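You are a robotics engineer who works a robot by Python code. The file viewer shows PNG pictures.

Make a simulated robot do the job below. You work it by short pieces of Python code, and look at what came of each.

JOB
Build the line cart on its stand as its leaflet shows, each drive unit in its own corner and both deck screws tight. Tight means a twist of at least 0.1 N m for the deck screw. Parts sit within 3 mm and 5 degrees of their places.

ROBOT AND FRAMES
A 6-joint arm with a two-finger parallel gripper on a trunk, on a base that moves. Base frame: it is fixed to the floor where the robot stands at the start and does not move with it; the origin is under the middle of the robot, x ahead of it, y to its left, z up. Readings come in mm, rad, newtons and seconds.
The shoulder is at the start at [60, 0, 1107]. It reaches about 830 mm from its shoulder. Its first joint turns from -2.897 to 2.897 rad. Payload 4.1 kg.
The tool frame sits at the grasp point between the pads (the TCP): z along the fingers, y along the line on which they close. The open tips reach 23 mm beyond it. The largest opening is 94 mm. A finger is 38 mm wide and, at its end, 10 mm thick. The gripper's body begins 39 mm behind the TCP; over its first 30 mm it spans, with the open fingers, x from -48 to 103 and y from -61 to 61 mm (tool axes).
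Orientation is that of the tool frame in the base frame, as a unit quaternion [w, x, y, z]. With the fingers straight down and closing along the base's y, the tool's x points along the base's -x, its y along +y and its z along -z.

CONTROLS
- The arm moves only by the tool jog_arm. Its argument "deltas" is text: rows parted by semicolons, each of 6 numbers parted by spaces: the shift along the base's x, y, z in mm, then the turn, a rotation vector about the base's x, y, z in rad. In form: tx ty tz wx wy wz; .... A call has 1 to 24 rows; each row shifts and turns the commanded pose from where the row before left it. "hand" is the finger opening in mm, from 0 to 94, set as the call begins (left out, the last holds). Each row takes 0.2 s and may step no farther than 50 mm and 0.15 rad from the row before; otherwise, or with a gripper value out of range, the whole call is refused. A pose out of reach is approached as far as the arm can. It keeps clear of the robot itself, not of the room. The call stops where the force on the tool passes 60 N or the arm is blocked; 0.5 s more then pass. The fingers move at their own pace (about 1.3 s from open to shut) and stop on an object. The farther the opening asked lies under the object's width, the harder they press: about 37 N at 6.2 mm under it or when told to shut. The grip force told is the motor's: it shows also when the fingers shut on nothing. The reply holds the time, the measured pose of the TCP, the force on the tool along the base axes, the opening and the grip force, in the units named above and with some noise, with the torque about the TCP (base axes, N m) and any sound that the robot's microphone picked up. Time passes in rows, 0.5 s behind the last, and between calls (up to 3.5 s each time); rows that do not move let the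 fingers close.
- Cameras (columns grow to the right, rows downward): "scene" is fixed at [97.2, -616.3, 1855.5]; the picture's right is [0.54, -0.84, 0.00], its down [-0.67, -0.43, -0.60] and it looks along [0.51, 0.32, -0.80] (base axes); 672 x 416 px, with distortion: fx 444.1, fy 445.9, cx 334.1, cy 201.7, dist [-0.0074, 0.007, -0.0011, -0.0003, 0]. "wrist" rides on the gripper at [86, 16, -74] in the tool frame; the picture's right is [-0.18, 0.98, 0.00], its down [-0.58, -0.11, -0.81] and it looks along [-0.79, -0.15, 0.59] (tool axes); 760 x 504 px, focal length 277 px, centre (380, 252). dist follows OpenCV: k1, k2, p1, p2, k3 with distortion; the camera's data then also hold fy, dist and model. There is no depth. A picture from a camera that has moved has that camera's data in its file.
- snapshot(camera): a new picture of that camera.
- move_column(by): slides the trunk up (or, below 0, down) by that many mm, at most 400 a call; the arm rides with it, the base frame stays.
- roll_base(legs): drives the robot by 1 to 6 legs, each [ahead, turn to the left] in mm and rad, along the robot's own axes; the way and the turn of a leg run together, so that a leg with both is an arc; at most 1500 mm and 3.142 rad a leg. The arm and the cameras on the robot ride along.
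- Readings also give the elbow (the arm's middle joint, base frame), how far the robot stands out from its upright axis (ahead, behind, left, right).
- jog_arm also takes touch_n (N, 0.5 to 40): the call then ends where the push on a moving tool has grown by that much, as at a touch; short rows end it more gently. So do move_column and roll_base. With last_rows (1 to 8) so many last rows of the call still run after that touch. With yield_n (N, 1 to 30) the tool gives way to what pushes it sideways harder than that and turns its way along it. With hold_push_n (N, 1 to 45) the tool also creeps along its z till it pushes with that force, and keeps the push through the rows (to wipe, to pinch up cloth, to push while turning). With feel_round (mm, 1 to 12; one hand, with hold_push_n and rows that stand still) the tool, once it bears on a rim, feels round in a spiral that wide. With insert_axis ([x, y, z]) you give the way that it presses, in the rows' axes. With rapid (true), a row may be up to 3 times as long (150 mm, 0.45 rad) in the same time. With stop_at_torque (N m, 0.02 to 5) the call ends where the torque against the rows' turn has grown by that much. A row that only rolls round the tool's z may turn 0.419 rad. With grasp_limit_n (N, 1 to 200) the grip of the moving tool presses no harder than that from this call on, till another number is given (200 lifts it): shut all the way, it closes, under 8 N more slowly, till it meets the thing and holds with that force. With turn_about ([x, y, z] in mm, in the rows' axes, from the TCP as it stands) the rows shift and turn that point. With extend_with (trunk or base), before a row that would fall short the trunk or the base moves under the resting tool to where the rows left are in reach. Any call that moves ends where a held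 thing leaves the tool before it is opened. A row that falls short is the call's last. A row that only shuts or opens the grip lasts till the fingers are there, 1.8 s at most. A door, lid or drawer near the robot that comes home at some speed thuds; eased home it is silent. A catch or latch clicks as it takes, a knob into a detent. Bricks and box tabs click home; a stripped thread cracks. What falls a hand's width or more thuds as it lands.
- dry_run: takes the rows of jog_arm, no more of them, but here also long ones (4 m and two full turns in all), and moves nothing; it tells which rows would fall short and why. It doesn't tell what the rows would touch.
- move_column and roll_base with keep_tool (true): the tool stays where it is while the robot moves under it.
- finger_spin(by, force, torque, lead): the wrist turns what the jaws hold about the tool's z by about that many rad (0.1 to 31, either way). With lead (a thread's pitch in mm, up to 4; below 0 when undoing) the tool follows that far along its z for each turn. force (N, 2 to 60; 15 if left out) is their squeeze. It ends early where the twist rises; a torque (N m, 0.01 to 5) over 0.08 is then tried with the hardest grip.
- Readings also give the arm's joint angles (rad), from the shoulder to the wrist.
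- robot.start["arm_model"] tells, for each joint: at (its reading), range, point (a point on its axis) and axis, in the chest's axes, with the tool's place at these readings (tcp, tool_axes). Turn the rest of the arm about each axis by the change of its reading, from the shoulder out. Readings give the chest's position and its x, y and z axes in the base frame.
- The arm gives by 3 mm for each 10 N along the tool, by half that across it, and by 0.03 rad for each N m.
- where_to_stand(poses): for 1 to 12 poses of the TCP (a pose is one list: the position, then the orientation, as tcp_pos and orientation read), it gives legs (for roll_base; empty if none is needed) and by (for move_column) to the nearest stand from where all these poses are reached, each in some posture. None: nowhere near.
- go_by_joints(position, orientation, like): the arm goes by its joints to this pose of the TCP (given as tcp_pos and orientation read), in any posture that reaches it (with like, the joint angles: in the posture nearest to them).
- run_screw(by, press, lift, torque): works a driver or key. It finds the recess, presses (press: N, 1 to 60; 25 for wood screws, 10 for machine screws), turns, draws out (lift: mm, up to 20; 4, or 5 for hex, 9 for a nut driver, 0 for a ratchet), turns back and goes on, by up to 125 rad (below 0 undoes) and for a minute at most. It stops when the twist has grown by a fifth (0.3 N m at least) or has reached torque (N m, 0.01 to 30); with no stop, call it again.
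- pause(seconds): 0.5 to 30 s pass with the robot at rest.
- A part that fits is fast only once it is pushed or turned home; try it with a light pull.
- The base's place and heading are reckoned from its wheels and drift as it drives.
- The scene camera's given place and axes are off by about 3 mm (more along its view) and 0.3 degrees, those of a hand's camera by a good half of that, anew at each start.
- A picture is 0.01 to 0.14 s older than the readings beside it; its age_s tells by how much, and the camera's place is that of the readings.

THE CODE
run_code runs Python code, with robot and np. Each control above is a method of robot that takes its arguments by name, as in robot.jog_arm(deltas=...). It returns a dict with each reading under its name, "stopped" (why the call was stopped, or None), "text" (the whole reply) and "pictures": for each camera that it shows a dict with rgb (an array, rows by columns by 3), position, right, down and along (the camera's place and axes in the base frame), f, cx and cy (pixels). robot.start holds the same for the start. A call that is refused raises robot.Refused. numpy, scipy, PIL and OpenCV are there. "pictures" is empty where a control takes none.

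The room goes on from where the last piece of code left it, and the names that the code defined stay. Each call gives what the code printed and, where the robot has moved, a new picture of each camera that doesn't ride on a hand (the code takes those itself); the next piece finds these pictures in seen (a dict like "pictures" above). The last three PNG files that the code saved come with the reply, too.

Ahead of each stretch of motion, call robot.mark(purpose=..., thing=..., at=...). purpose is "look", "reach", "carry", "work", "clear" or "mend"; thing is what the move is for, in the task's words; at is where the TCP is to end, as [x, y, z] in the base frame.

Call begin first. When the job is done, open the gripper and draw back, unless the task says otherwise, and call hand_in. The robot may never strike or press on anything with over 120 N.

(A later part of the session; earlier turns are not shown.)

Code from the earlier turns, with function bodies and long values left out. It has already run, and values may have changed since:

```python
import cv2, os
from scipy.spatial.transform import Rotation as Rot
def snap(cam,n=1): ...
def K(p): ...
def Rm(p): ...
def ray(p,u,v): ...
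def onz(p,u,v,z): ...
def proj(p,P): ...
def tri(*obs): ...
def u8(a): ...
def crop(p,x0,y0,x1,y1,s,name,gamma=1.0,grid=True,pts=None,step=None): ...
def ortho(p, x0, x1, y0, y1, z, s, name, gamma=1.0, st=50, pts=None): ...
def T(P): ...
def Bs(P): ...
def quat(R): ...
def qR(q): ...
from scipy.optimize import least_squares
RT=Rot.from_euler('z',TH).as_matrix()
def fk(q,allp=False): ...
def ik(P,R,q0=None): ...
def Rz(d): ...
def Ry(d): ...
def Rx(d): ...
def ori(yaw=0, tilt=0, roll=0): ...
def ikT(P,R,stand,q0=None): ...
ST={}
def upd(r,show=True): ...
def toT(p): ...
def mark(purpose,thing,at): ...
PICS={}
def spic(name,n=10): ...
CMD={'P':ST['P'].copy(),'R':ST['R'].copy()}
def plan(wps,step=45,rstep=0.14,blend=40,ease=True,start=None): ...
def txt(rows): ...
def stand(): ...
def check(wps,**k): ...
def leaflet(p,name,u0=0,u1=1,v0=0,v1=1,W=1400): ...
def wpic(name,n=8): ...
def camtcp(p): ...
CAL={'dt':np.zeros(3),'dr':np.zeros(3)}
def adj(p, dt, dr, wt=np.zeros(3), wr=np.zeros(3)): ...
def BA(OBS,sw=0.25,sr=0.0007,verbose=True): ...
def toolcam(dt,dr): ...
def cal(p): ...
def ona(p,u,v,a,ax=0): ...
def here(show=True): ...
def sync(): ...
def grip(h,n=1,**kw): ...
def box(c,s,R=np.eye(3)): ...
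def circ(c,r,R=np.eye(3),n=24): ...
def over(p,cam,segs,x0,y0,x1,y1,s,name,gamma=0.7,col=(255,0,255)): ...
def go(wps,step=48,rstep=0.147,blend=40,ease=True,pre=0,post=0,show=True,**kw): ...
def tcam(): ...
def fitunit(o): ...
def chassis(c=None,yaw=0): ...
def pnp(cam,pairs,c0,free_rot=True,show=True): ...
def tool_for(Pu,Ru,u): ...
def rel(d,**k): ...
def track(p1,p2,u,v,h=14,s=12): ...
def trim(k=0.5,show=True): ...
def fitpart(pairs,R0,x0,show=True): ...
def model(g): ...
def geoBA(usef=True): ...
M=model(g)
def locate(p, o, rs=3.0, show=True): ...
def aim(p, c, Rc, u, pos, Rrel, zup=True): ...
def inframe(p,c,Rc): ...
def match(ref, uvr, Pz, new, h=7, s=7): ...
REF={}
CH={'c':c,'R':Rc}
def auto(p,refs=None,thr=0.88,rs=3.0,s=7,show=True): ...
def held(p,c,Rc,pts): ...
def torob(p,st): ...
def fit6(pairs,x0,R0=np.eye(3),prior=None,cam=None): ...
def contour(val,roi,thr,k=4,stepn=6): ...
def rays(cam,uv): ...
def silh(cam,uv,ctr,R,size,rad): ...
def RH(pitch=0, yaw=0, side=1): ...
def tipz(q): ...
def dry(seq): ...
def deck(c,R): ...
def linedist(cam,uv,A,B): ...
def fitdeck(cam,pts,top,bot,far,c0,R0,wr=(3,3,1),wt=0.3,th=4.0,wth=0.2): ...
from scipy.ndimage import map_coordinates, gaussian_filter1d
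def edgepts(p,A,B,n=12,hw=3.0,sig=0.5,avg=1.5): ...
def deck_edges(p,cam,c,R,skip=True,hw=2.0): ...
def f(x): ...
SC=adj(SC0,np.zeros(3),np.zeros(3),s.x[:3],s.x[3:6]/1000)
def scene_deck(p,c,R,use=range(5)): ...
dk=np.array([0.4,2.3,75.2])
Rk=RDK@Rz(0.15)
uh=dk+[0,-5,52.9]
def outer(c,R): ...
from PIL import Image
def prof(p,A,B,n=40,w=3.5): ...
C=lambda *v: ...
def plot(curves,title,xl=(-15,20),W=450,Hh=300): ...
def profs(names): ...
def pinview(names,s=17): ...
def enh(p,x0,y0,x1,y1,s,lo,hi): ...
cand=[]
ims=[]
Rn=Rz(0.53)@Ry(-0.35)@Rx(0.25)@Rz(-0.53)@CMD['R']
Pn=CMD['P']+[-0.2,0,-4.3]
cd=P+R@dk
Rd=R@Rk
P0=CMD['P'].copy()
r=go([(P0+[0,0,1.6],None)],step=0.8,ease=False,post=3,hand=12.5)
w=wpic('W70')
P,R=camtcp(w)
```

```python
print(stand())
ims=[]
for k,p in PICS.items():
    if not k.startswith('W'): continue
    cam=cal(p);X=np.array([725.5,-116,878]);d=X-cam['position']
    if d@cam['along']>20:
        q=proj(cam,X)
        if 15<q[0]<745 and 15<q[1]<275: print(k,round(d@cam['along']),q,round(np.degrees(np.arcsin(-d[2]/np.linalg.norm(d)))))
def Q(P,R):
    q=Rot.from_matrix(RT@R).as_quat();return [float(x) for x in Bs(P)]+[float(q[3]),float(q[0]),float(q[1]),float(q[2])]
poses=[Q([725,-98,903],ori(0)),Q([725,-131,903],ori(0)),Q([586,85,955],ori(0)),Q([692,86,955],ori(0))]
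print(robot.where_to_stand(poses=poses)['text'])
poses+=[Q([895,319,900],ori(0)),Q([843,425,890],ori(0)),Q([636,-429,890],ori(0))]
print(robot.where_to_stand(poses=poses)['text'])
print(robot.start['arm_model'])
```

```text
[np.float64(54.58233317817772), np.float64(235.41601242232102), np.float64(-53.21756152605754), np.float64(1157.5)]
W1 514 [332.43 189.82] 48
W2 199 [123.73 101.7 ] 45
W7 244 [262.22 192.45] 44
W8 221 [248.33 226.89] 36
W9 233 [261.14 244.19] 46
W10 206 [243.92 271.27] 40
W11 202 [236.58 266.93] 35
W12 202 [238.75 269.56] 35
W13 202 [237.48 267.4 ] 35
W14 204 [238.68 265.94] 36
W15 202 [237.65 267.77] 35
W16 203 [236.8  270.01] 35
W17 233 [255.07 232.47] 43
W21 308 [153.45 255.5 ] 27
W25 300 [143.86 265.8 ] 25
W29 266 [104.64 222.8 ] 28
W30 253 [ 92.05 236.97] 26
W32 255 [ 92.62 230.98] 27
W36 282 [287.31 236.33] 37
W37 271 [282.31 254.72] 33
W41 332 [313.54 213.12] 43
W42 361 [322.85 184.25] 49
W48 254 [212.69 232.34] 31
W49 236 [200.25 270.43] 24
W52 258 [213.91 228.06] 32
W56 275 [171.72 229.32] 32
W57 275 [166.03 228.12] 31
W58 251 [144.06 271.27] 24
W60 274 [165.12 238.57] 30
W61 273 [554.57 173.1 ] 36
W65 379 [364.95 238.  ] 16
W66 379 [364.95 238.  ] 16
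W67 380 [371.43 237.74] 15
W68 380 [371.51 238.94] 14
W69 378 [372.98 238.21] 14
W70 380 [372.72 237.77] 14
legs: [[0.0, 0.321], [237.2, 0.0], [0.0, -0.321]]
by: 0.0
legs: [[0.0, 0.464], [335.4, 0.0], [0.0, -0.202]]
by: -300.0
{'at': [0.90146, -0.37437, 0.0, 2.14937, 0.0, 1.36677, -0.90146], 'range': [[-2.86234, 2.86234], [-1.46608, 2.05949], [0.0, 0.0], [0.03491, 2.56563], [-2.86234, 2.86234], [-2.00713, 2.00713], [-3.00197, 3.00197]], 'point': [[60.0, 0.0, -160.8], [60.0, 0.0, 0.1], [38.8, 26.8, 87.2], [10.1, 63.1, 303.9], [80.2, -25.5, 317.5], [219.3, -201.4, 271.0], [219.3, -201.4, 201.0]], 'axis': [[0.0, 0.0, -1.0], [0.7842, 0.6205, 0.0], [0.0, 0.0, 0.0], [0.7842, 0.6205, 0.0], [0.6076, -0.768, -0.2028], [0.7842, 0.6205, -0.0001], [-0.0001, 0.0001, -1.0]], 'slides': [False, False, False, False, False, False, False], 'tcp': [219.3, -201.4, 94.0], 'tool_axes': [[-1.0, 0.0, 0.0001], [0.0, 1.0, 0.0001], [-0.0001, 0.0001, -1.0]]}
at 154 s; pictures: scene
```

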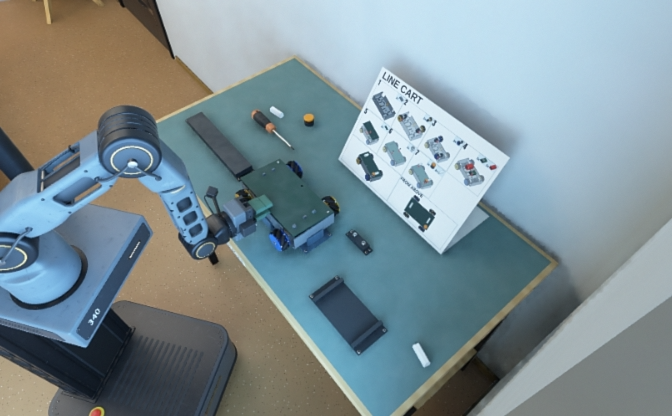

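```python
ims=[]
for k in ['W2','W11','W49','W58','W30','W61']:
    p=PICS[k];q=proj(cal(p),np.array([725.5,-116,878]))
    o=crop(p,round(q[0])-55,round(q[1])-30,round(q[0])+55,round(q[1])+30,6,'a.png',0.7,grid=False)
    ims.append(o[::-1,::-1])
Image.fromarray(np.vstack([np.hstack(ims[i:i+2]) for i in (0,2,4)])).save('a.png')
TG={'s1':([725,-98,903]),'s2':[725,-131,903],'s2up':[725,-131,980],'near':[586,85,955],'far':[692,86,955],'beacon':[895,319,900],'bar1':[843,425,890],'bar2':[636,-429,890],'bp':[595,-16,955],'b1p':[647,177,955],'b2p':[649,-6,955]}
for st in [(188,60,-53.2),(258,141,-25),(248,99,-35),(270,85,-35),(265,113,-30),(280,105,-30),(290,100,-30)]:
    sh=np.array(st[:2])+60*np.array([np.cos(np.radians(st[2])),np.sin(np.radians(st[2]))])
    cor=np.array(st[:2])+(Rz(st[2])@np.array([177,190,0]))[:2]
    print(st,'shoulder',sh.round(),'shelf corner',cor.round(),{k:round(np.linalg.norm(np.array(v[:2])-sh)) for k,v in TG.items()})
for cz in (1157,1130,1100):
  for z in (890,905,980):
    best=0
    for d in range(560,760,5):
        q,e=ikT([60+d,0,z],ori(0),[0,0,0,cz],np.array([0,1.2,0,0.8,0,1.1,0]))
        if e<0.5: best=d
    print(cz,z,best)
```

```text
(188, 60, -53.2) shoulder [224.  12.] shelf corner [446.  32.] {'s1': 513, 's2': 521, 's2up': 521, 'near': 369, 'far': 474, 'beacon': 738, 'bar1': 744, 'bar2': 604, 'bp': 372, 'b1p': 454, 'b2p': 425}
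(258, 141, -25) shoulder [312. 116.] shelf corner [499. 238.] {'s1': 465, 's2': 481, 's2up': 481, 'near': 275, 'far': 381, 'beacon': 617, 'bar1': 614, 'bar2': 634, 'bp': 312, 'b1p': 340, 'b2p': 358}
(248, 99, -35) shoulder [297.  65.] shelf corner [502. 153.] {'s1': 458, 's2': 470, 's2up': 470, 'near': 290, 'far': 395, 'beacon': 650, 'bar1': 654, 'bar2': 599, 'bp': 309, 'b1p': 367, 'b2p': 359}
(270, 85, -35) shoulder [319.  51.] shelf corner [524. 139.] {'s1': 432, 's2': 445, 's2up': 445, 'near': 269, 'far': 375, 'beacon': 635, 'bar1': 644, 'bar2': 575, 'bp': 284, 'b1p': 351, 'b2p': 335}
(265, 113, -30) shoulder [317.  83.] shelf corner [513. 189.] {'s1': 446, 's2': 461, 's2up': 461, 'near': 269, 'far': 375, 'beacon': 624, 'bar1': 627, 'bar2': 603, 'bp': 295, 'b1p': 343, 'b2p': 344}
(280, 105, -30) shoulder [332.  75.] shelf corner [528. 181.] {'s1': 429, 's2': 444, 's2up': 444, 'near': 254, 'far': 360, 'beacon': 614, 'bar1': 619, 'bar2': 589, 'bp': 278, 'b1p': 331, 'b2p': 327}
(290, 100, -30) shoulder [342.  70.] shelf corner [538. 176.] {'s1': 418, 's2': 433, 's2up': 433, 'near': 244, 'far': 350, 'beacon': 607, 'bar1': 614, 'bar2': 579, 'bp': 267, 'b1p': 323, 'b2p': 316}
1157 890 645
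1157 905 645
1157 980 650
1130 890 650
1130 905 650
1130 980 650
1100 890 650
1100 905 650
1100 980 650
at 154 s; pictures: a.png
```

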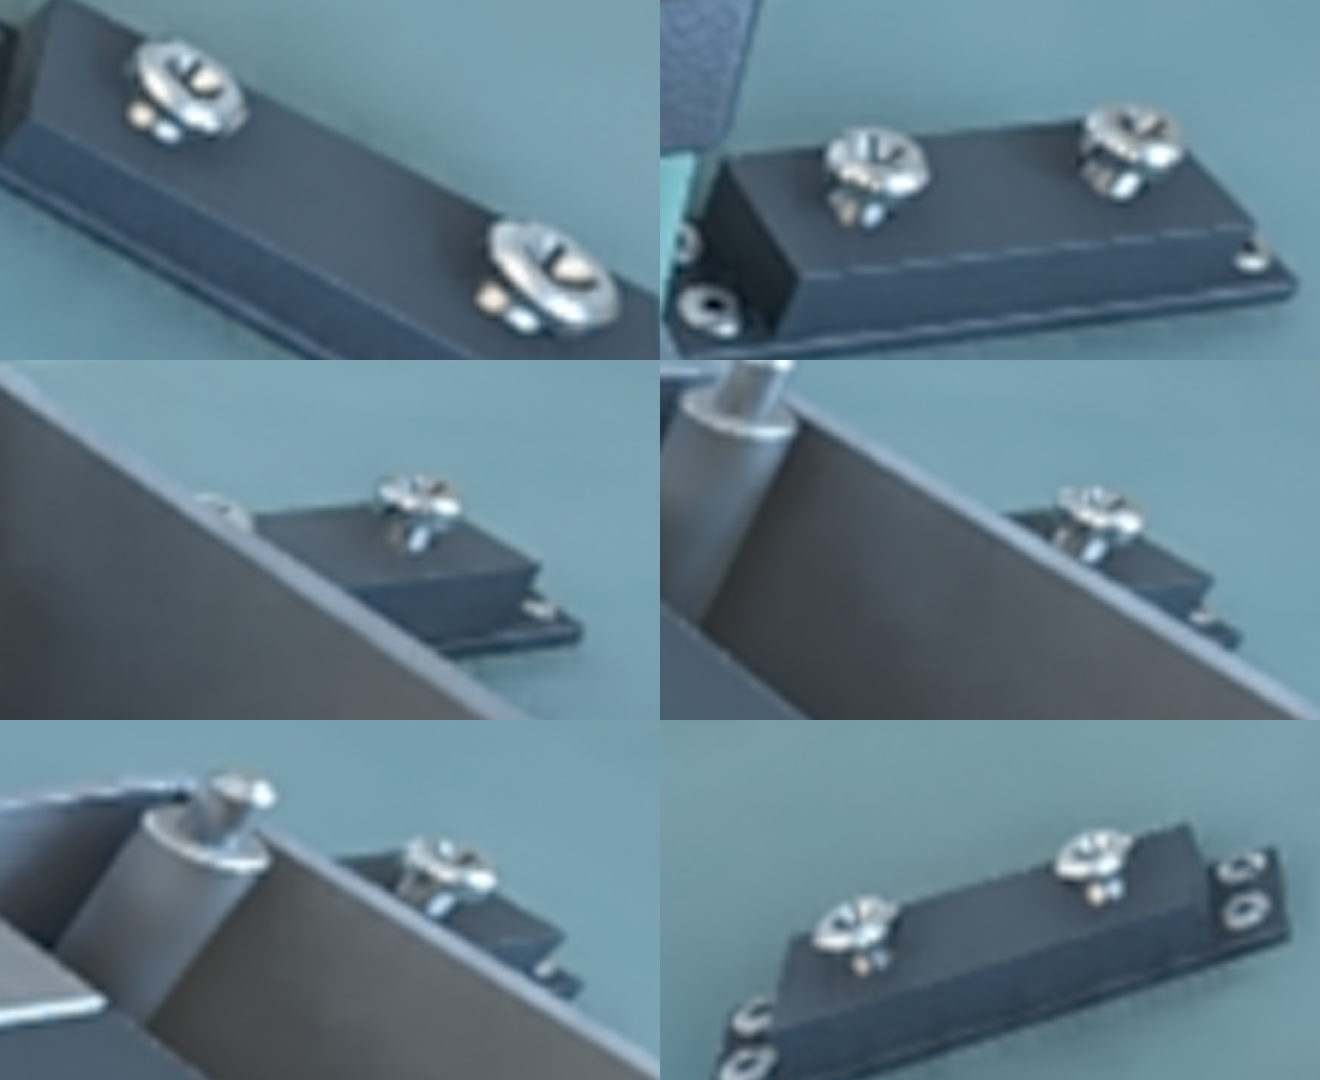

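```python
P0=CMD['P'].copy();print(P0,ST['r']['joint angles'])
def qpath(wps,**k):
    rows,out=plan(wps,**k);q=np.array(ST['r']['joint angles'])
    for P_,R_ in out:
        q,e=ikT(P_,R_,stand(),q);print(P_.round(),np.round(q,2),round(e,1))
wps=[(P0+[-30,0,1],None),([540,75,990],RH(28,0)),([580,30,1015],RH(62,0)),([620,-20,1010],RH(90,0))]
qpath(wps,step=48,rstep=0.147)
wps2=[(P0+[-30,0,1],None),([540,75,990],RH(28,0)@Rz(-10)),([580,30,1015],RH(62,0)@Rz(-35)),([620,-20,1010],RH(90,0)@Rz(-60))]
print(np.round(wps2[-1][1]-ori(-30),2))
qpath(wps2,step=48,rstep=0.147)
```

```text
[565.4  85.  945.4] [-0.595, 0.981, 0.0, 2.162, 2.801, 1.457, -1.569]
[542.  85. 947.] [-0.57  0.96  0.    2.23  2.78  1.51 -1.59] 0.0
[537.  81. 962.] [-0.56  0.83  0.    2.3   2.77  1.31 -1.57] 0.0
[539.  77. 978.] [-0.56  0.69  0.    2.32  2.75  1.06 -1.52] 0.0
[545.  70. 990.] [-0.56  0.59  0.    2.3   2.69  0.8  -1.44] 0.0
[553.  60. 998.] [-0.56  0.53  0.    2.23  2.56  0.54 -1.3 ] 0.0
[ 563.   49. 1004.] [-0.56  0.51  0.    2.13  2.25  0.32 -0.98] 0.0
[ 573.   38. 1009.] [-0.56  0.52  0.    2.01  1.36  0.21 -0.09] 0.0
[ 583.   26. 1012.] [-0.56  0.56  0.    1.87  0.52  0.33  0.74] 0.0
[ 595.   12. 1013.] [-0.56  0.63  0.    1.7   0.22  0.53  1.02] 0.0
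[ 606.   -3. 1012.] [-0.56  0.73  0.    1.51  0.09  0.75  1.14] 0.0
[ 615.  -14. 1011.] [-0.56  0.82  0.    1.34  0.03  0.93  1.18] 0.0
[ 620.  -20. 1010.] [-0.56  0.87  0.    1.25  0.    1.02  1.2 ] 0.0
[[ 0.  0.  0.]
 [ 0. -0.  0.]
 [-0.  0.  0.]]
[543.  85. 947.] [-0.57  0.96  0.    2.23  2.78  1.5  -1.59] 0.0
[537.  82. 959.] [-0.55  0.85  0.    2.29  2.76  1.34 -1.62] 0.0
[538.  79. 974.] [-0.55  0.73  0.    2.32  2.74  1.13 -1.64] 0.0
[542.  73. 986.] [-0.56  0.62  0.    2.31  2.72  0.9  -1.65] 0.0
[547.  67. 994.] [-0.55  0.56  0.    2.27  2.62  0.71 -1.62] 0.0
[554.  59. 999.] [-0.54  0.53  0.    2.21  2.46  0.52 -1.54] 0.0
[ 562.   50. 1004.] [-0.54  0.52  0.    2.13  2.18  0.36 -1.34] 0.0
[ 569.   42. 1008.] [-0.55  0.52  0.    2.04  1.64  0.25 -0.89] 0.0
[ 577.   33. 1011.] [-0.55  0.54  0.    1.94  0.89  0.25 -0.21] 0.0
[ 585.   23. 1013.] [-0.55  0.58  0.    1.83  0.47  0.37  0.12] 0.0
[ 593.   13. 1013.] [-0.55  0.63  0.    1.71  0.28  0.53  0.2 ] 0.0
[ 602.    3. 1012.] [-0.55  0.7   0.    1.57  0.17  0.68  0.22] 0.0
[ 610.   -8. 1011.] [-0.55  0.77  0.    1.43  0.08  0.84  0.2 ] 0.0
[ 617.  -16. 1010.] [-0.55  0.83  0.    1.31  0.03  0.96  0.17] 0.0
[ 620.  -20. 1010.] [-0.56  0.87  0.    1.25  0.    1.02  0.15] 0.0
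at 154 s; pictures: none, as the robot has not moved
```

```python
mark('clear','deck',P0+[-27,0,1.2])
r=go([(P0+[-27,0,1.2],None)],step=9,ease=False,touch_n=8)
print([l for l in r['text'].split('\n') if 'heard' in l])
w=wpic('W71');s=spic('S14',20)
DK={'c':C(0,0,43),'R':CH['R']}
over(w,cal(w),outer(CH['c'],CH['R'])+deck(DK['c'],DK['R']),150,0,500,330,3,'a.png')
q=proj(SC,CH['c'])
crop(s,q[0]-70,q[1]-60,q[0]+70,q[1]+50,8,'c.png',0.8)
scene_deck(s,DK['c'],DK['R'])
```

```text
t 155.1 P [537.14  86.63 946.4 ] z [ 0.99  0.01 -0.11] yaw -90.85 F [ 0.5  -0.26  0.2 ] M [-0.02 -0.05 -0.01] gap 13.1 gf 0.0 stop None
    joints allow a turn about the tool's z of : [4.538, -1.396]
[]
scene: shift,yaw [-0.78  0.39  0.55] [np.float64(0.9), np.float64(0.19), np.float64(-0.1), np.float64(-0.23), np.float64(-0.14)]
at 155 s; pictures: scene, a.png, c.png
```

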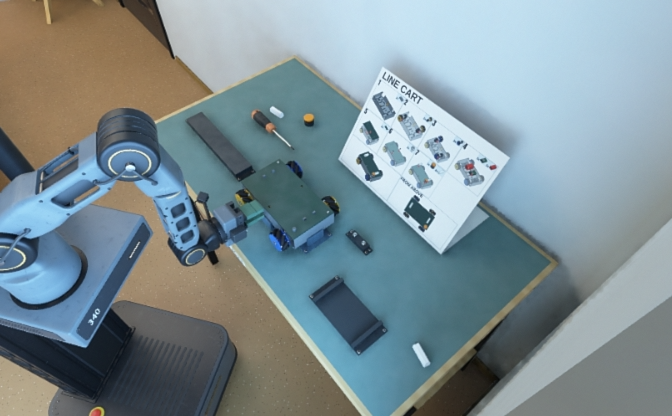

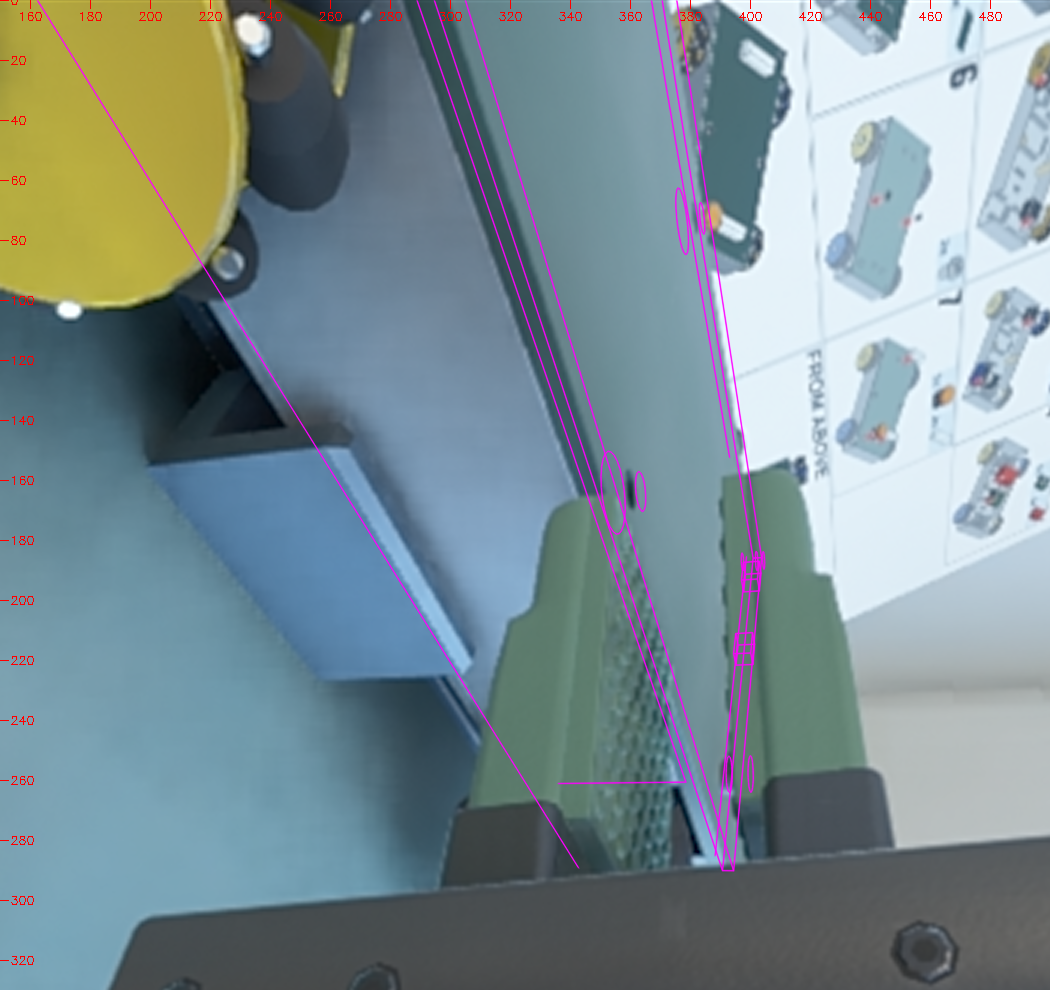

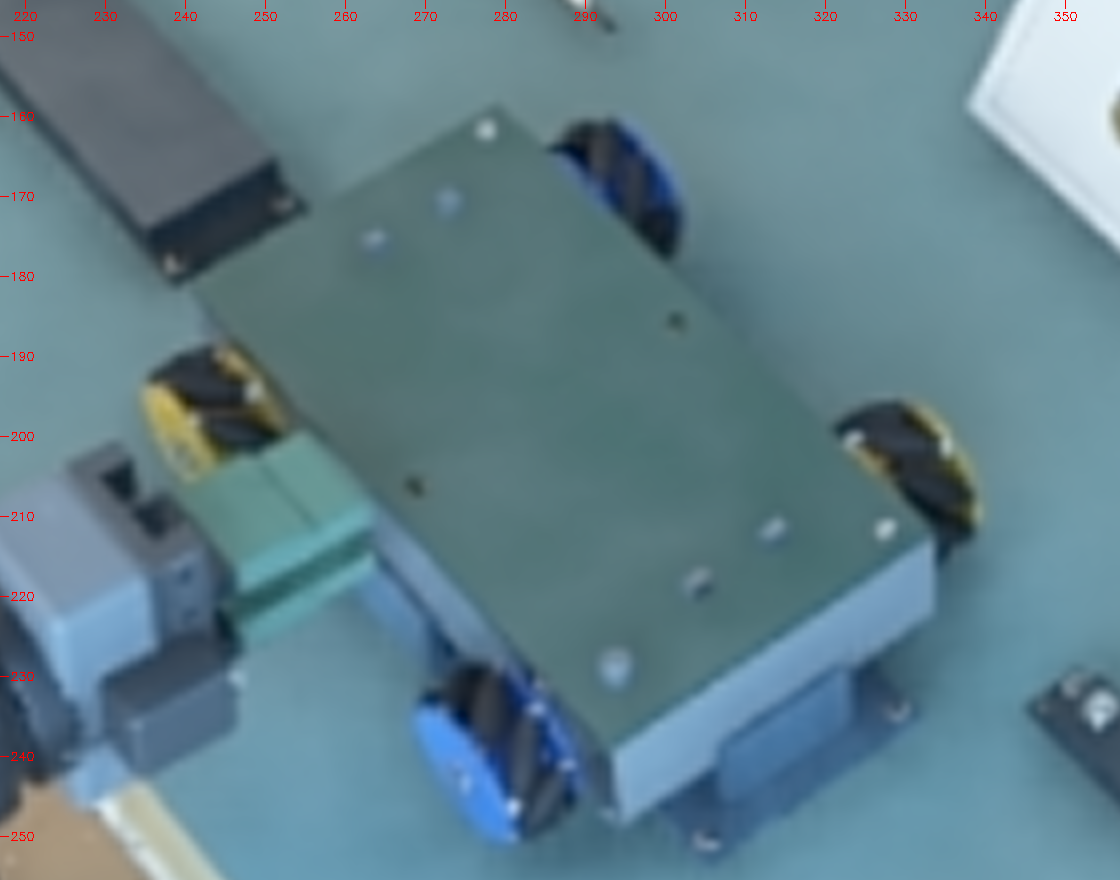

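```python
P0=CMD['P'].copy()
wps=[([540,82,988],RH(26,6)@Rz(-3)),([580,40,1015],RH(58,14)@Rz(-22)),([630,-20,1005],ori(-30))]
check(wps,step=48,rstep=0.12)
dry(wps)
mark('reach','deck screw 1',wps[-1][0])
r=go(wps,rstep=0.12,hand=23)
print(r['joint angles'],stand())
w=wpic('W72')
over(w,cal(w),outer(CH['c'],CH['R'])+deck(DK['c'],DK['R'])+circ(np.array([725.5,-97.5,883]),6)+circ(np.array([725.5,-131.5,883]),6),0,0,760,300,1.8,'a.png')
```

```text
rows 17 maxerr 0.0 qmin [-0.56  0.54  0.    1.19  0.    0.38 -1.6 ] qmax [-0.51  0.91  0.    2.31  2.75  1.43  0.17] qend [-0.56  0.91  0.    1.19  0.    1.04  0.16]
every row is in reach
t 159.1 P [ 628.1   -19.41 1005.  ] z [ 0.  0. -1.] yaw -30.37 F [-0.69  0.19  0.1 ] M [ 0.03 -0.01 -0.01] gap 22.7 gf 0.1 stop None
    joints allow a turn about the tool's z of : [2.793, -3.142]
[-0.559, 0.909, 0.0, 1.189, 0.002, 1.045, 0.159] [np.float64(54.55118259890931), np.float64(235.51103684766127), np.float64(-53.21756152605754), np.float64(1157.5)]
at 159 s; pictures: scene, a.png
```

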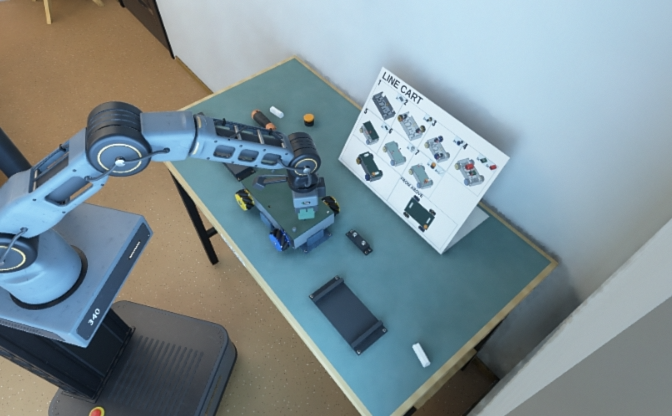

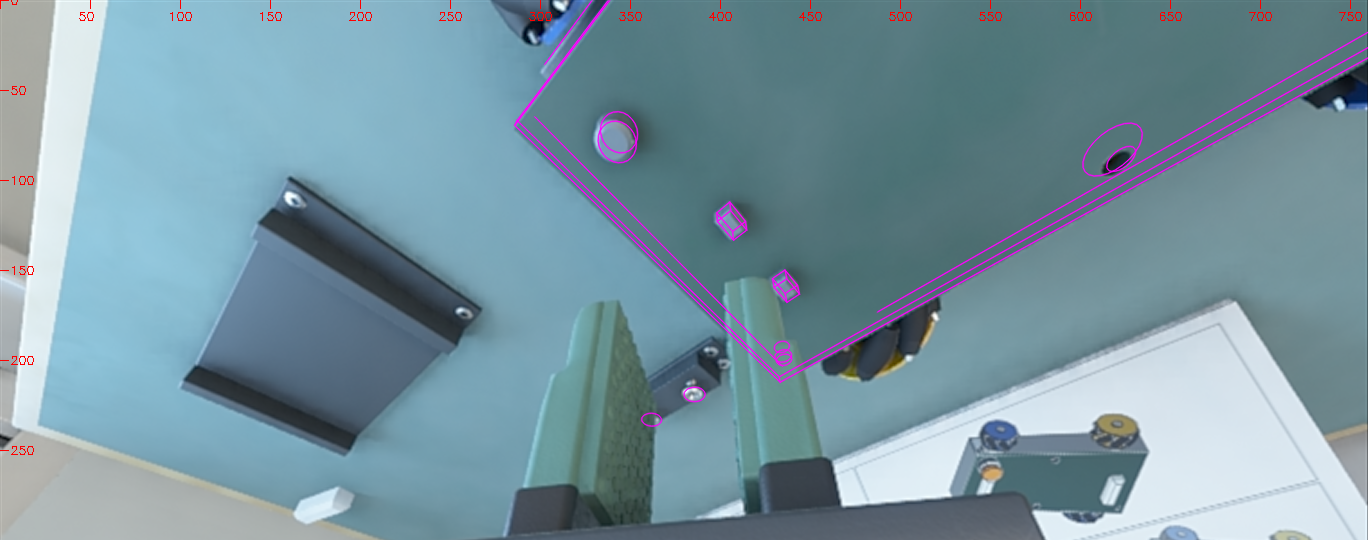

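```python
for z in (950,975,1000,1100,1150):
    best=0
    for d in range(330,150,-2):
        q,e=ikT([60+d,0,z],ori(0),[0,0,0,1157],np.array([0,0.3,0,2.3,0,0.5,0]))
        if e<0.3: best=d;qq=q
    print(z,best,qq)
s=spic('S15',20)
ims=[]
for X in ([895,322,885],[843,428,872],[636,-426,872]):
    q=proj(SC,np.array(X,float));ims.append(crop(s,round(q[0])-20,round(q[1])-20,round(q[0])+20,round(q[1])+20,11,'a.png',1.2,pts=[q]))
Image.fromarray(np.hstack(ims)).save('a.png')
```

```text
950 254 [-0.    0.31  0.    2.56 -0.    0.26  0.  ]
975 256 [-0.    0.22  0.    2.56 -0.    0.36  0.  ]
1000 254 [-0.    0.12  0.    2.57 -0.    0.46  0.  ]
1100 226 [-0.   -0.29  0.    2.56  0.    0.87  0.  ]
1150 190 [-0.   -0.53  0.    2.57  0.    1.11  0.  ]
at 159 s; pictures: a.png
```

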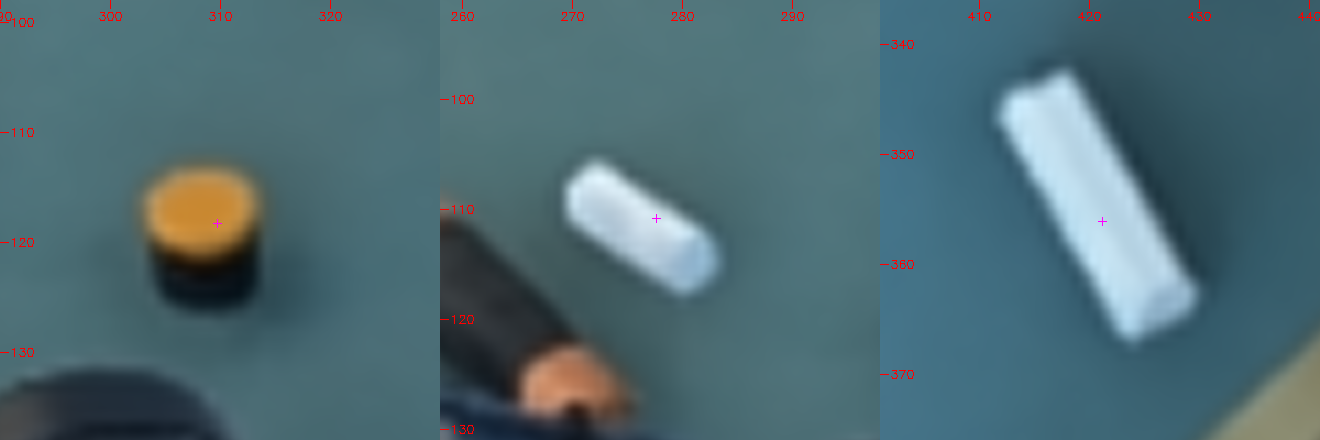

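```python
a,b,h,_=stand()
d=np.array([249-a,119-b]);ch=np.degrees(np.arctan2(d[1],d[0]));th=2*np.radians(ch-h);L=np.linalg.norm(d)*(th/2)/np.sin(th/2)
print(L,th,h+np.degrees(th))
mark('reach','deck screw 1',CMD['P'])
r=upd(robot.roll_base(legs=[[float(L),float(th)]],keep_tool=True))
print(stand(),r['joint angles']);sync();print(CMD['P'])
w=wpic('W73')
over(w,cal(w),outer(CH['c'],CH['R'])+deck(DK['c'],DK['R'])+circ(np.array([725.5,-97.5,883]),6)+circ(np.array([725.5,-131.5,883]),6),0,0,760,300,1.8,'a.png')
```

```text
232.50253048468275 0.7780016152260117 -8.641352519246055
t 166.2 P [ 627.66  -24.18 1004.9 ] z [ 0.  0. -1.] yaw -30.88 F [-0.19 -1.01 -0.5 ] M [-0.01  0.02 -0.03] gap 22.7 gf 0.0 stop None
[np.float64(248.13545342108233), np.float64(118.49125181005505), np.float64(-8.999289513439445), np.float64(1157.5)] [0.239, 0.314, 0.0, 2.244, 0.009, 0.583, 0.136]
[ 628.31  -24.57 1005.42]
at 166 s; pictures: scene, a.png
```

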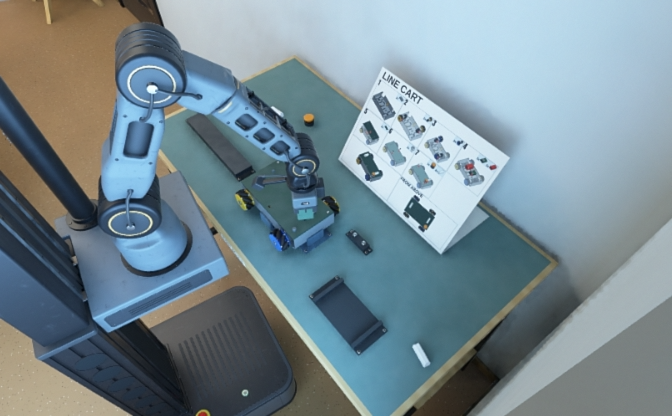

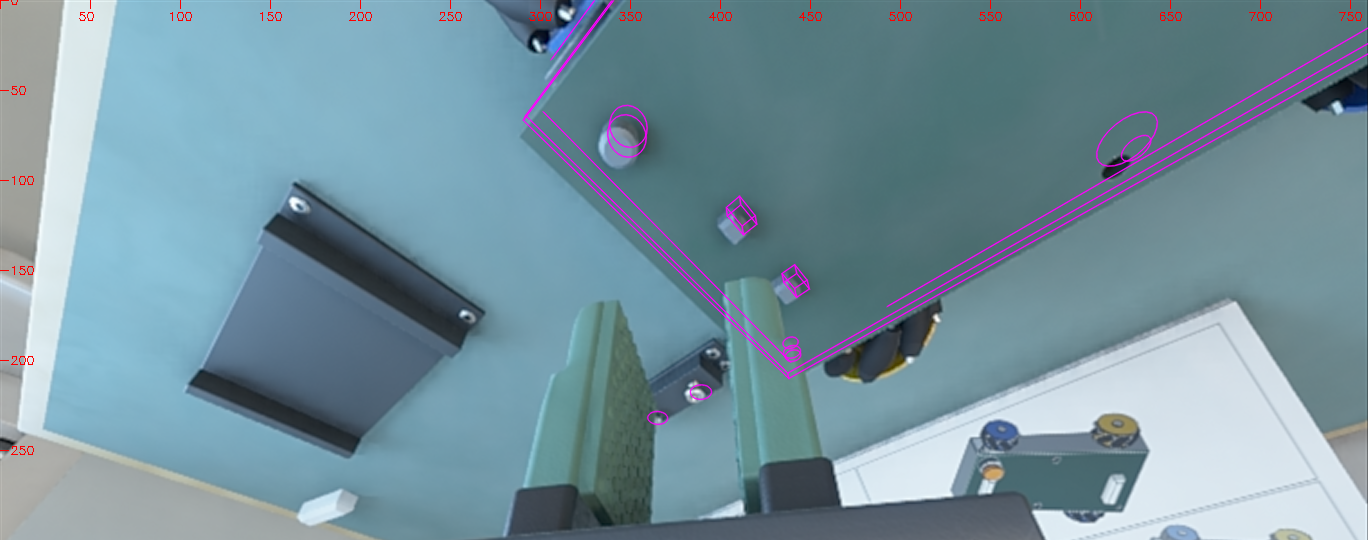

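```python
print(CAL,list(REF),list(M))
p=PICS['W11'];crop(p,175,235,300,300,10,'a.png',0.6)
p=PICS['W7'];crop(p,205,160,320,225,10,'b.png',0.6)
p=PICS['W2'];crop(p,40,50,200,160,8,'c.png',0.6)
```

```text
{'dt': array([-0.2, -0.8,  0.7]), 'dr': array([ 0., -0., -0.])} ['W2', 'W3', 'W7', 'W9', 'W21', 'W29', 'W36', 'W48', 'W49', 'W57'] ['postN', 'postF', 'cNL', 'pinL', 'pinR', 'fwL', 'nwR', 'nwL', 'bR1', 'bR2', 'bLn', 'bLf', 'a', 'a2', 'b', 'b2', 'b3', 'a3', 'd', 'd2', 'e', 'e2', 'e3', 'h', 'h2', 'i', 'i2', 'i3', 'rF1', 'rF2', 'rN', 'rLn', 'rLf', 'r1', 'r2', 'r3', 'r4', 'r5', 'r6', 'r7', 'r8', 'rNo1', 'rNo2', 'j1', 'j2', 'rLn2']
at 166 s; pictures: a.png, b.png, c.png
```

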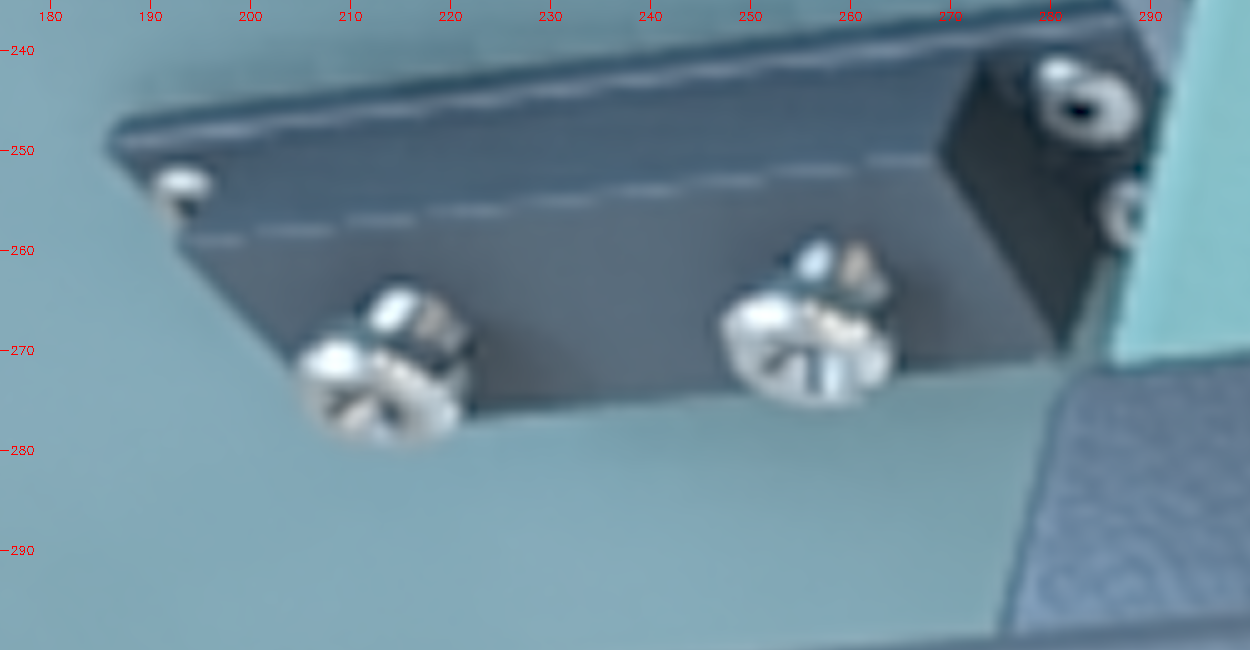

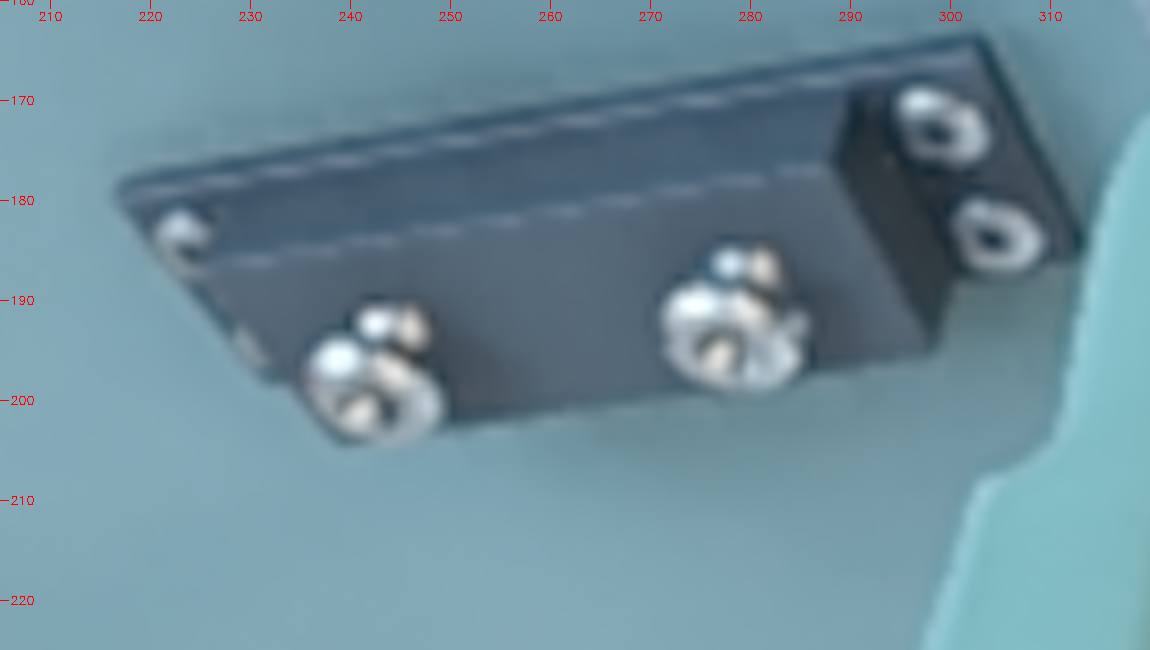

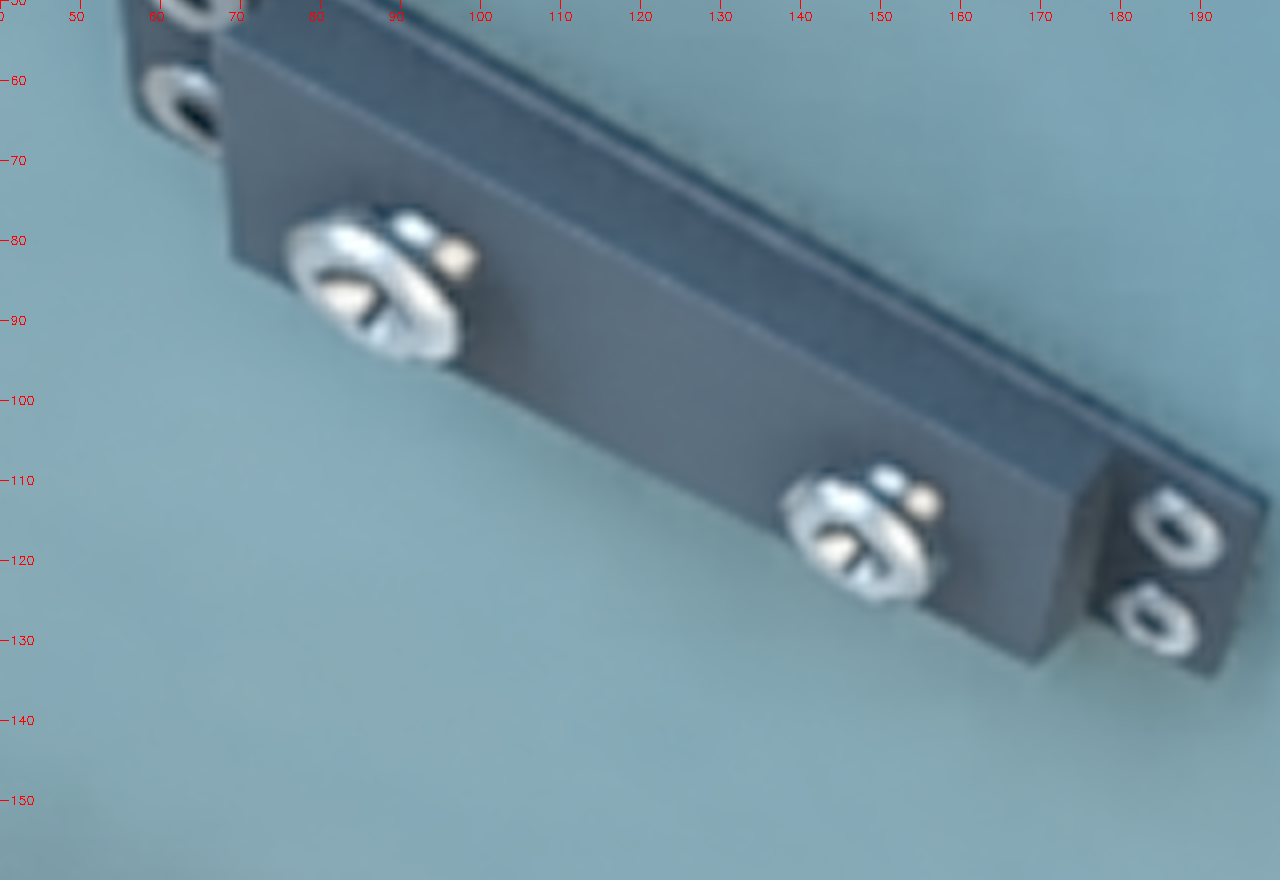

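```python
ob={'NL':{'W2':(173.6,111.6),'W7':(287.8,176.5),'W11':(268.6,250.6)},'FL':{'W2':(169.5,133.2),'W7':(298.6,195.0),'W11':(281.3,270.7)},'NR':{'W2':(66.3,54.8),'W7':(224.3,186.8),'W11':(192.5,259.3)},'FR':{'W2':(69.3,82.2),'W7':(238.3,204.7)},'s1':{'W2':(147,118),'W7':(278,194.5),'W11':(255.8,271)},'s2':{'W2':(86.5,86.5),'W7':(242,200),'W11':(213,275)},'bNL':{'W2':(178.5,106.3),'W7':(290,168.8),'W11':(272.5,240.6)},'pNL':{'W2':(198.8,111.5),'W7':(303,163.3)}}
for k,o in ob.items():
    X,res=tri(*[(cal(PICS[n]),*uv) for n,uv in o.items()]);print(k,X,res,[onz(cal(PICS[n]),*uv,874).round(1)[:2] for n,uv in o.items()] if k[0] in 'NF' else '')
def handmask(gap,pad=3):
    m=np.zeros((504,760),np.uint8);tc=tcam()
    for sg in(-1,1):
        for c_,s_ in(([0,sg*(gap/2+5.5),11.5],[38,11,23]),([0,sg*(gap/2+7),-20],[38,14,40])):
            V=np.array([[i,j,k] for i in(-.5,.5) for j in(-.5,.5) for k in(-.5,.5)])*s_+c_
            cv2.fillConvexPoly(m,cv2.convexHull(np.round(proj(tc,V)).astype(np.int32)),1)
    cv2.fillConvexPoly(m,np.array([[197,305],[570,272],[700,504],[100,504]],np.int32),1)
    return cv2.dilate(m,np.ones((2*pad+1,2*pad+1),np.uint8))
def edge1(p,c,d,hw=3.0,sig=0.5,avg=1.0,pol=None):
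    nr=np.array([-d[1],d[0]]);ts=np.arange(-hw-1,hw+1.01,0.1);pr=0
    for o in np.linspace(-avg,avg,3):
        q=c+o*d+ts[:,None]*nr
        pr=pr+cv2.remap(p['rgb'].astype(np.float32),q[:,0].astype(np.float32)[None],q[:,1].astype(np.float32)[None],cv2.INTER_CUBIC)[0]/3
    g_=np.linalg.norm(gaussian_filter1d(pr,sig*10,axis=0,order=1),axis=1);k=10+np.argmax(g_[10:-10])
    w_=np.clip(g_[k-10:k+11]-0.5*g_[k],0,None);return c+nr*(ts[k-10:k+11]@w_/w_.sum()),g_[k]*10
def line(A,B,n):
    A=np.array(A,float);B=np.array(B,float);t=(B-A)/np.linalg.norm(B-A);return [(A+f*(B-A),t) for f in np.linspace(0,1,n)]
def ring(c,r,n=16):
    return [(np.array(c,float)+r*np.array([np.cos(t),np.sin(t),0]),np.array([-np.sin(t),np.cos(t),0])) for t in np.arange(n)*2*np.pi/n]
def efit(p,S,c,R,gap,hws=(7,3,1.5),rs=(3,3,15),ts=(10,10,2),extra=None,show=True,name=None,cam=None,gmin=3):
    cam=cam or cal(p);m=handmask(gap)
    if extra is not None: m=m|extra
    X=np.array([s_[0] for s_ in S]);Tn=np.array([s_[1] for s_ in S]);x=np.zeros(6)
    def pose(x): return c+x[:3],Rot.from_rotvec(x[3:]/1000).as_matrix()@R
    for hw in hws:
        cc,RR=pose(x);W=X@RR.T+cc;u=proj(cam,W);d=proj(cam,W+0.1*Tn@RR.T)-u;d/=np.linalg.norm(d,axis=1)[:,None]
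        dep=(W-cam['position'])@cam['along'];I=[];U=[]
        for i in range(len(X)):
            if dep[i]>15 and 4<u[i,0]<755 and 4<u[i,1]<499 and not m[int(u[i,1]),int(u[i,0])]:
                q,g=edge1(p,u[i],d[i],hw)
                if g>gmin: I.append(i);U.append(q)
        U=np.array(U);N=np.c_[-d[I,1],d[I,0]]
        def f(x):
            cc,RR=pose(x);e=((proj(cam,X[I]@RR.T+cc)-U)*N).sum(1);sc=hw/4
            return np.r_[np.sign(e)*sc*np.sqrt(np.log1p((e/sc)**2))/0.5,x[3:]/rs,x[:3]/ts]
        s_=least_squares(f,x);x=s_.x
    cc,RR=pose(x);e=((proj(cam,X[I]@RR.T+cc)-U)*N).sum(1)
    if show: print('fit',cc,'rot mrad',1000*Rot.from_matrix(RR).as_rotvec(),'n',len(I),'med',np.median(np.abs(e)).round(2),'out',(np.abs(e)>0.8).sum())
    efit.last=(I,U,e)
    return cc,RR
DS=line([64.7,-116,0],[64.7,116,0],40)+line([-62,-120,0],[62,-120,0],24)+line([-62,120,0],[62,120,0],24)+line([-64.7,-116,0],[-64.7,116,0],40)+ring([52.7,0,0],3.4)+ring([-52.7,0,0],3.4)
for n,off in(('W72',[0,0,0]),('W73',[1,-4,0])):
    c_,R_=efit(PICS[n],DS,C(0,0,43)+off,CH['R'],22.7)
over(PICS[n],cal(PICS[n]),deck(c_,R_),270,0,700,230,3.2,'a.png')
```

```text
NL [717.04 -88.75 872.6 ] [array([-0.7,  1.1]), array([ 0.2, -0.3]), array([-0.3, -1. ])] [array([714.5, -88.1]), array([716.3, -88.3]), array([716.8, -87.9])]
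FL [737.14 -87.66 874.39] [array([-0.3,  0.7]), array([0.1, 0. ]), array([-0.2, -0.8])] [array([736.7, -87.7]), array([737.4, -87.9]), array([738.5, -88.2])]
NR [ 716.54 -148.19  873.88] [array([-0.3,  0.4]), array([ 0.2, -0. ]), array([-0.3, -0.4])] [array([ 716., -148.]), array([ 716.4, -148.3]), array([ 716.9, -148.2])]
FR [ 736.7  -147.44  874.94] [array([-0.8,  0.6]), array([ 0.1, -0.7])] [array([ 736.7, -147.5]), array([ 738.3, -148.9])]
s1 [ 727.55 -101.04  881.15] [array([-0.6,  1. ]), array([ 0.3, -0.3]), array([-0.4, -0.9])] 
s2 [ 727.62 -135.52  880.87] [array([-1. ,  1.1]), array([ 0.5, -0.5]), array([-0.6, -0.7])] 
bNL [716.69 -88.55 863.33] [array([-0.1,  0.1]), array([0.2, 0.2]), array([-0.2, -0.3])] 
pNL [715.07 -76.47 859.35] [array([-0.8,  0.5]), array([ 0.2, -0.8])] 
fit [639.54  84.37 929.37] rot mrad [-1.68 -0.47 10.24] n 64 med 0.14 out 1
fit [641.28  80.94 929.45] rot mrad [-1.62 -0.58  5.53] n 64 med 0.12 out 4
at 166 s; pictures: a.png
```

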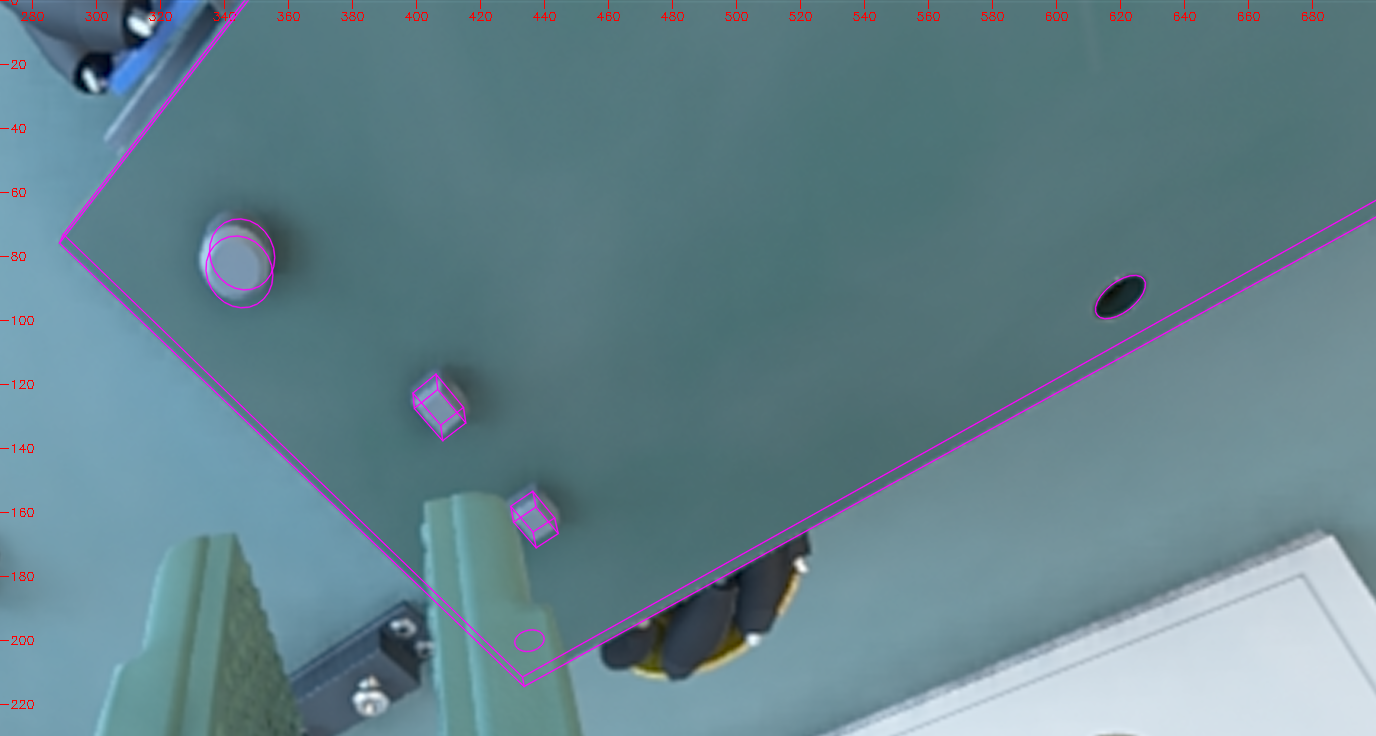

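```python
DK={'c':c_.copy(),'R':Rz(0.35)}
CH['c']=DK['c']-[0,0,43];CH['R']=DK['R']
S1=onz(cal(PICS['W73']),386,217.5,881.5);print(S1)
tgt=np.array([S1[0],S1[1],921])
wps=[([S1[0]-8,S1[1]+3,972],ori(-4)),(tgt,ori(0))]
check(wps)
mark('reach','deck screw 1',[S1[0],S1[1],902])
r=go(wps,post=1)
w=wpic('W74');P,R=camtcp(w);print(P)
crop(w,230,90,500,220,5,'a.png',0.7)
```

```text
[ 724.48 -100.77  881.5 ]
rows 6 maxerr 0.0 qmin [ 0.25  0.36  0.    1.76 -0.    0.59 -0.47] qmax [0.31 0.78 0.   2.18 0.01 0.67 0.06] qend [ 0.31  0.78  0.    1.76 -0.    0.61 -0.47]
t 167.9 P [722.22 -99.79 919.  ] z [ 0.  0. -1.] yaw 0.09 F [ 0.66 -0.1   0.1 ] M [ 0.01 -0.01 -0.02] gap 22.7 gf 0.1 stop None
    joints allow a turn about the tool's z of : [3.491, -2.443]
[722.13 -99.63 920.9 ]
at 168 s; pictures: scene, a.png
```

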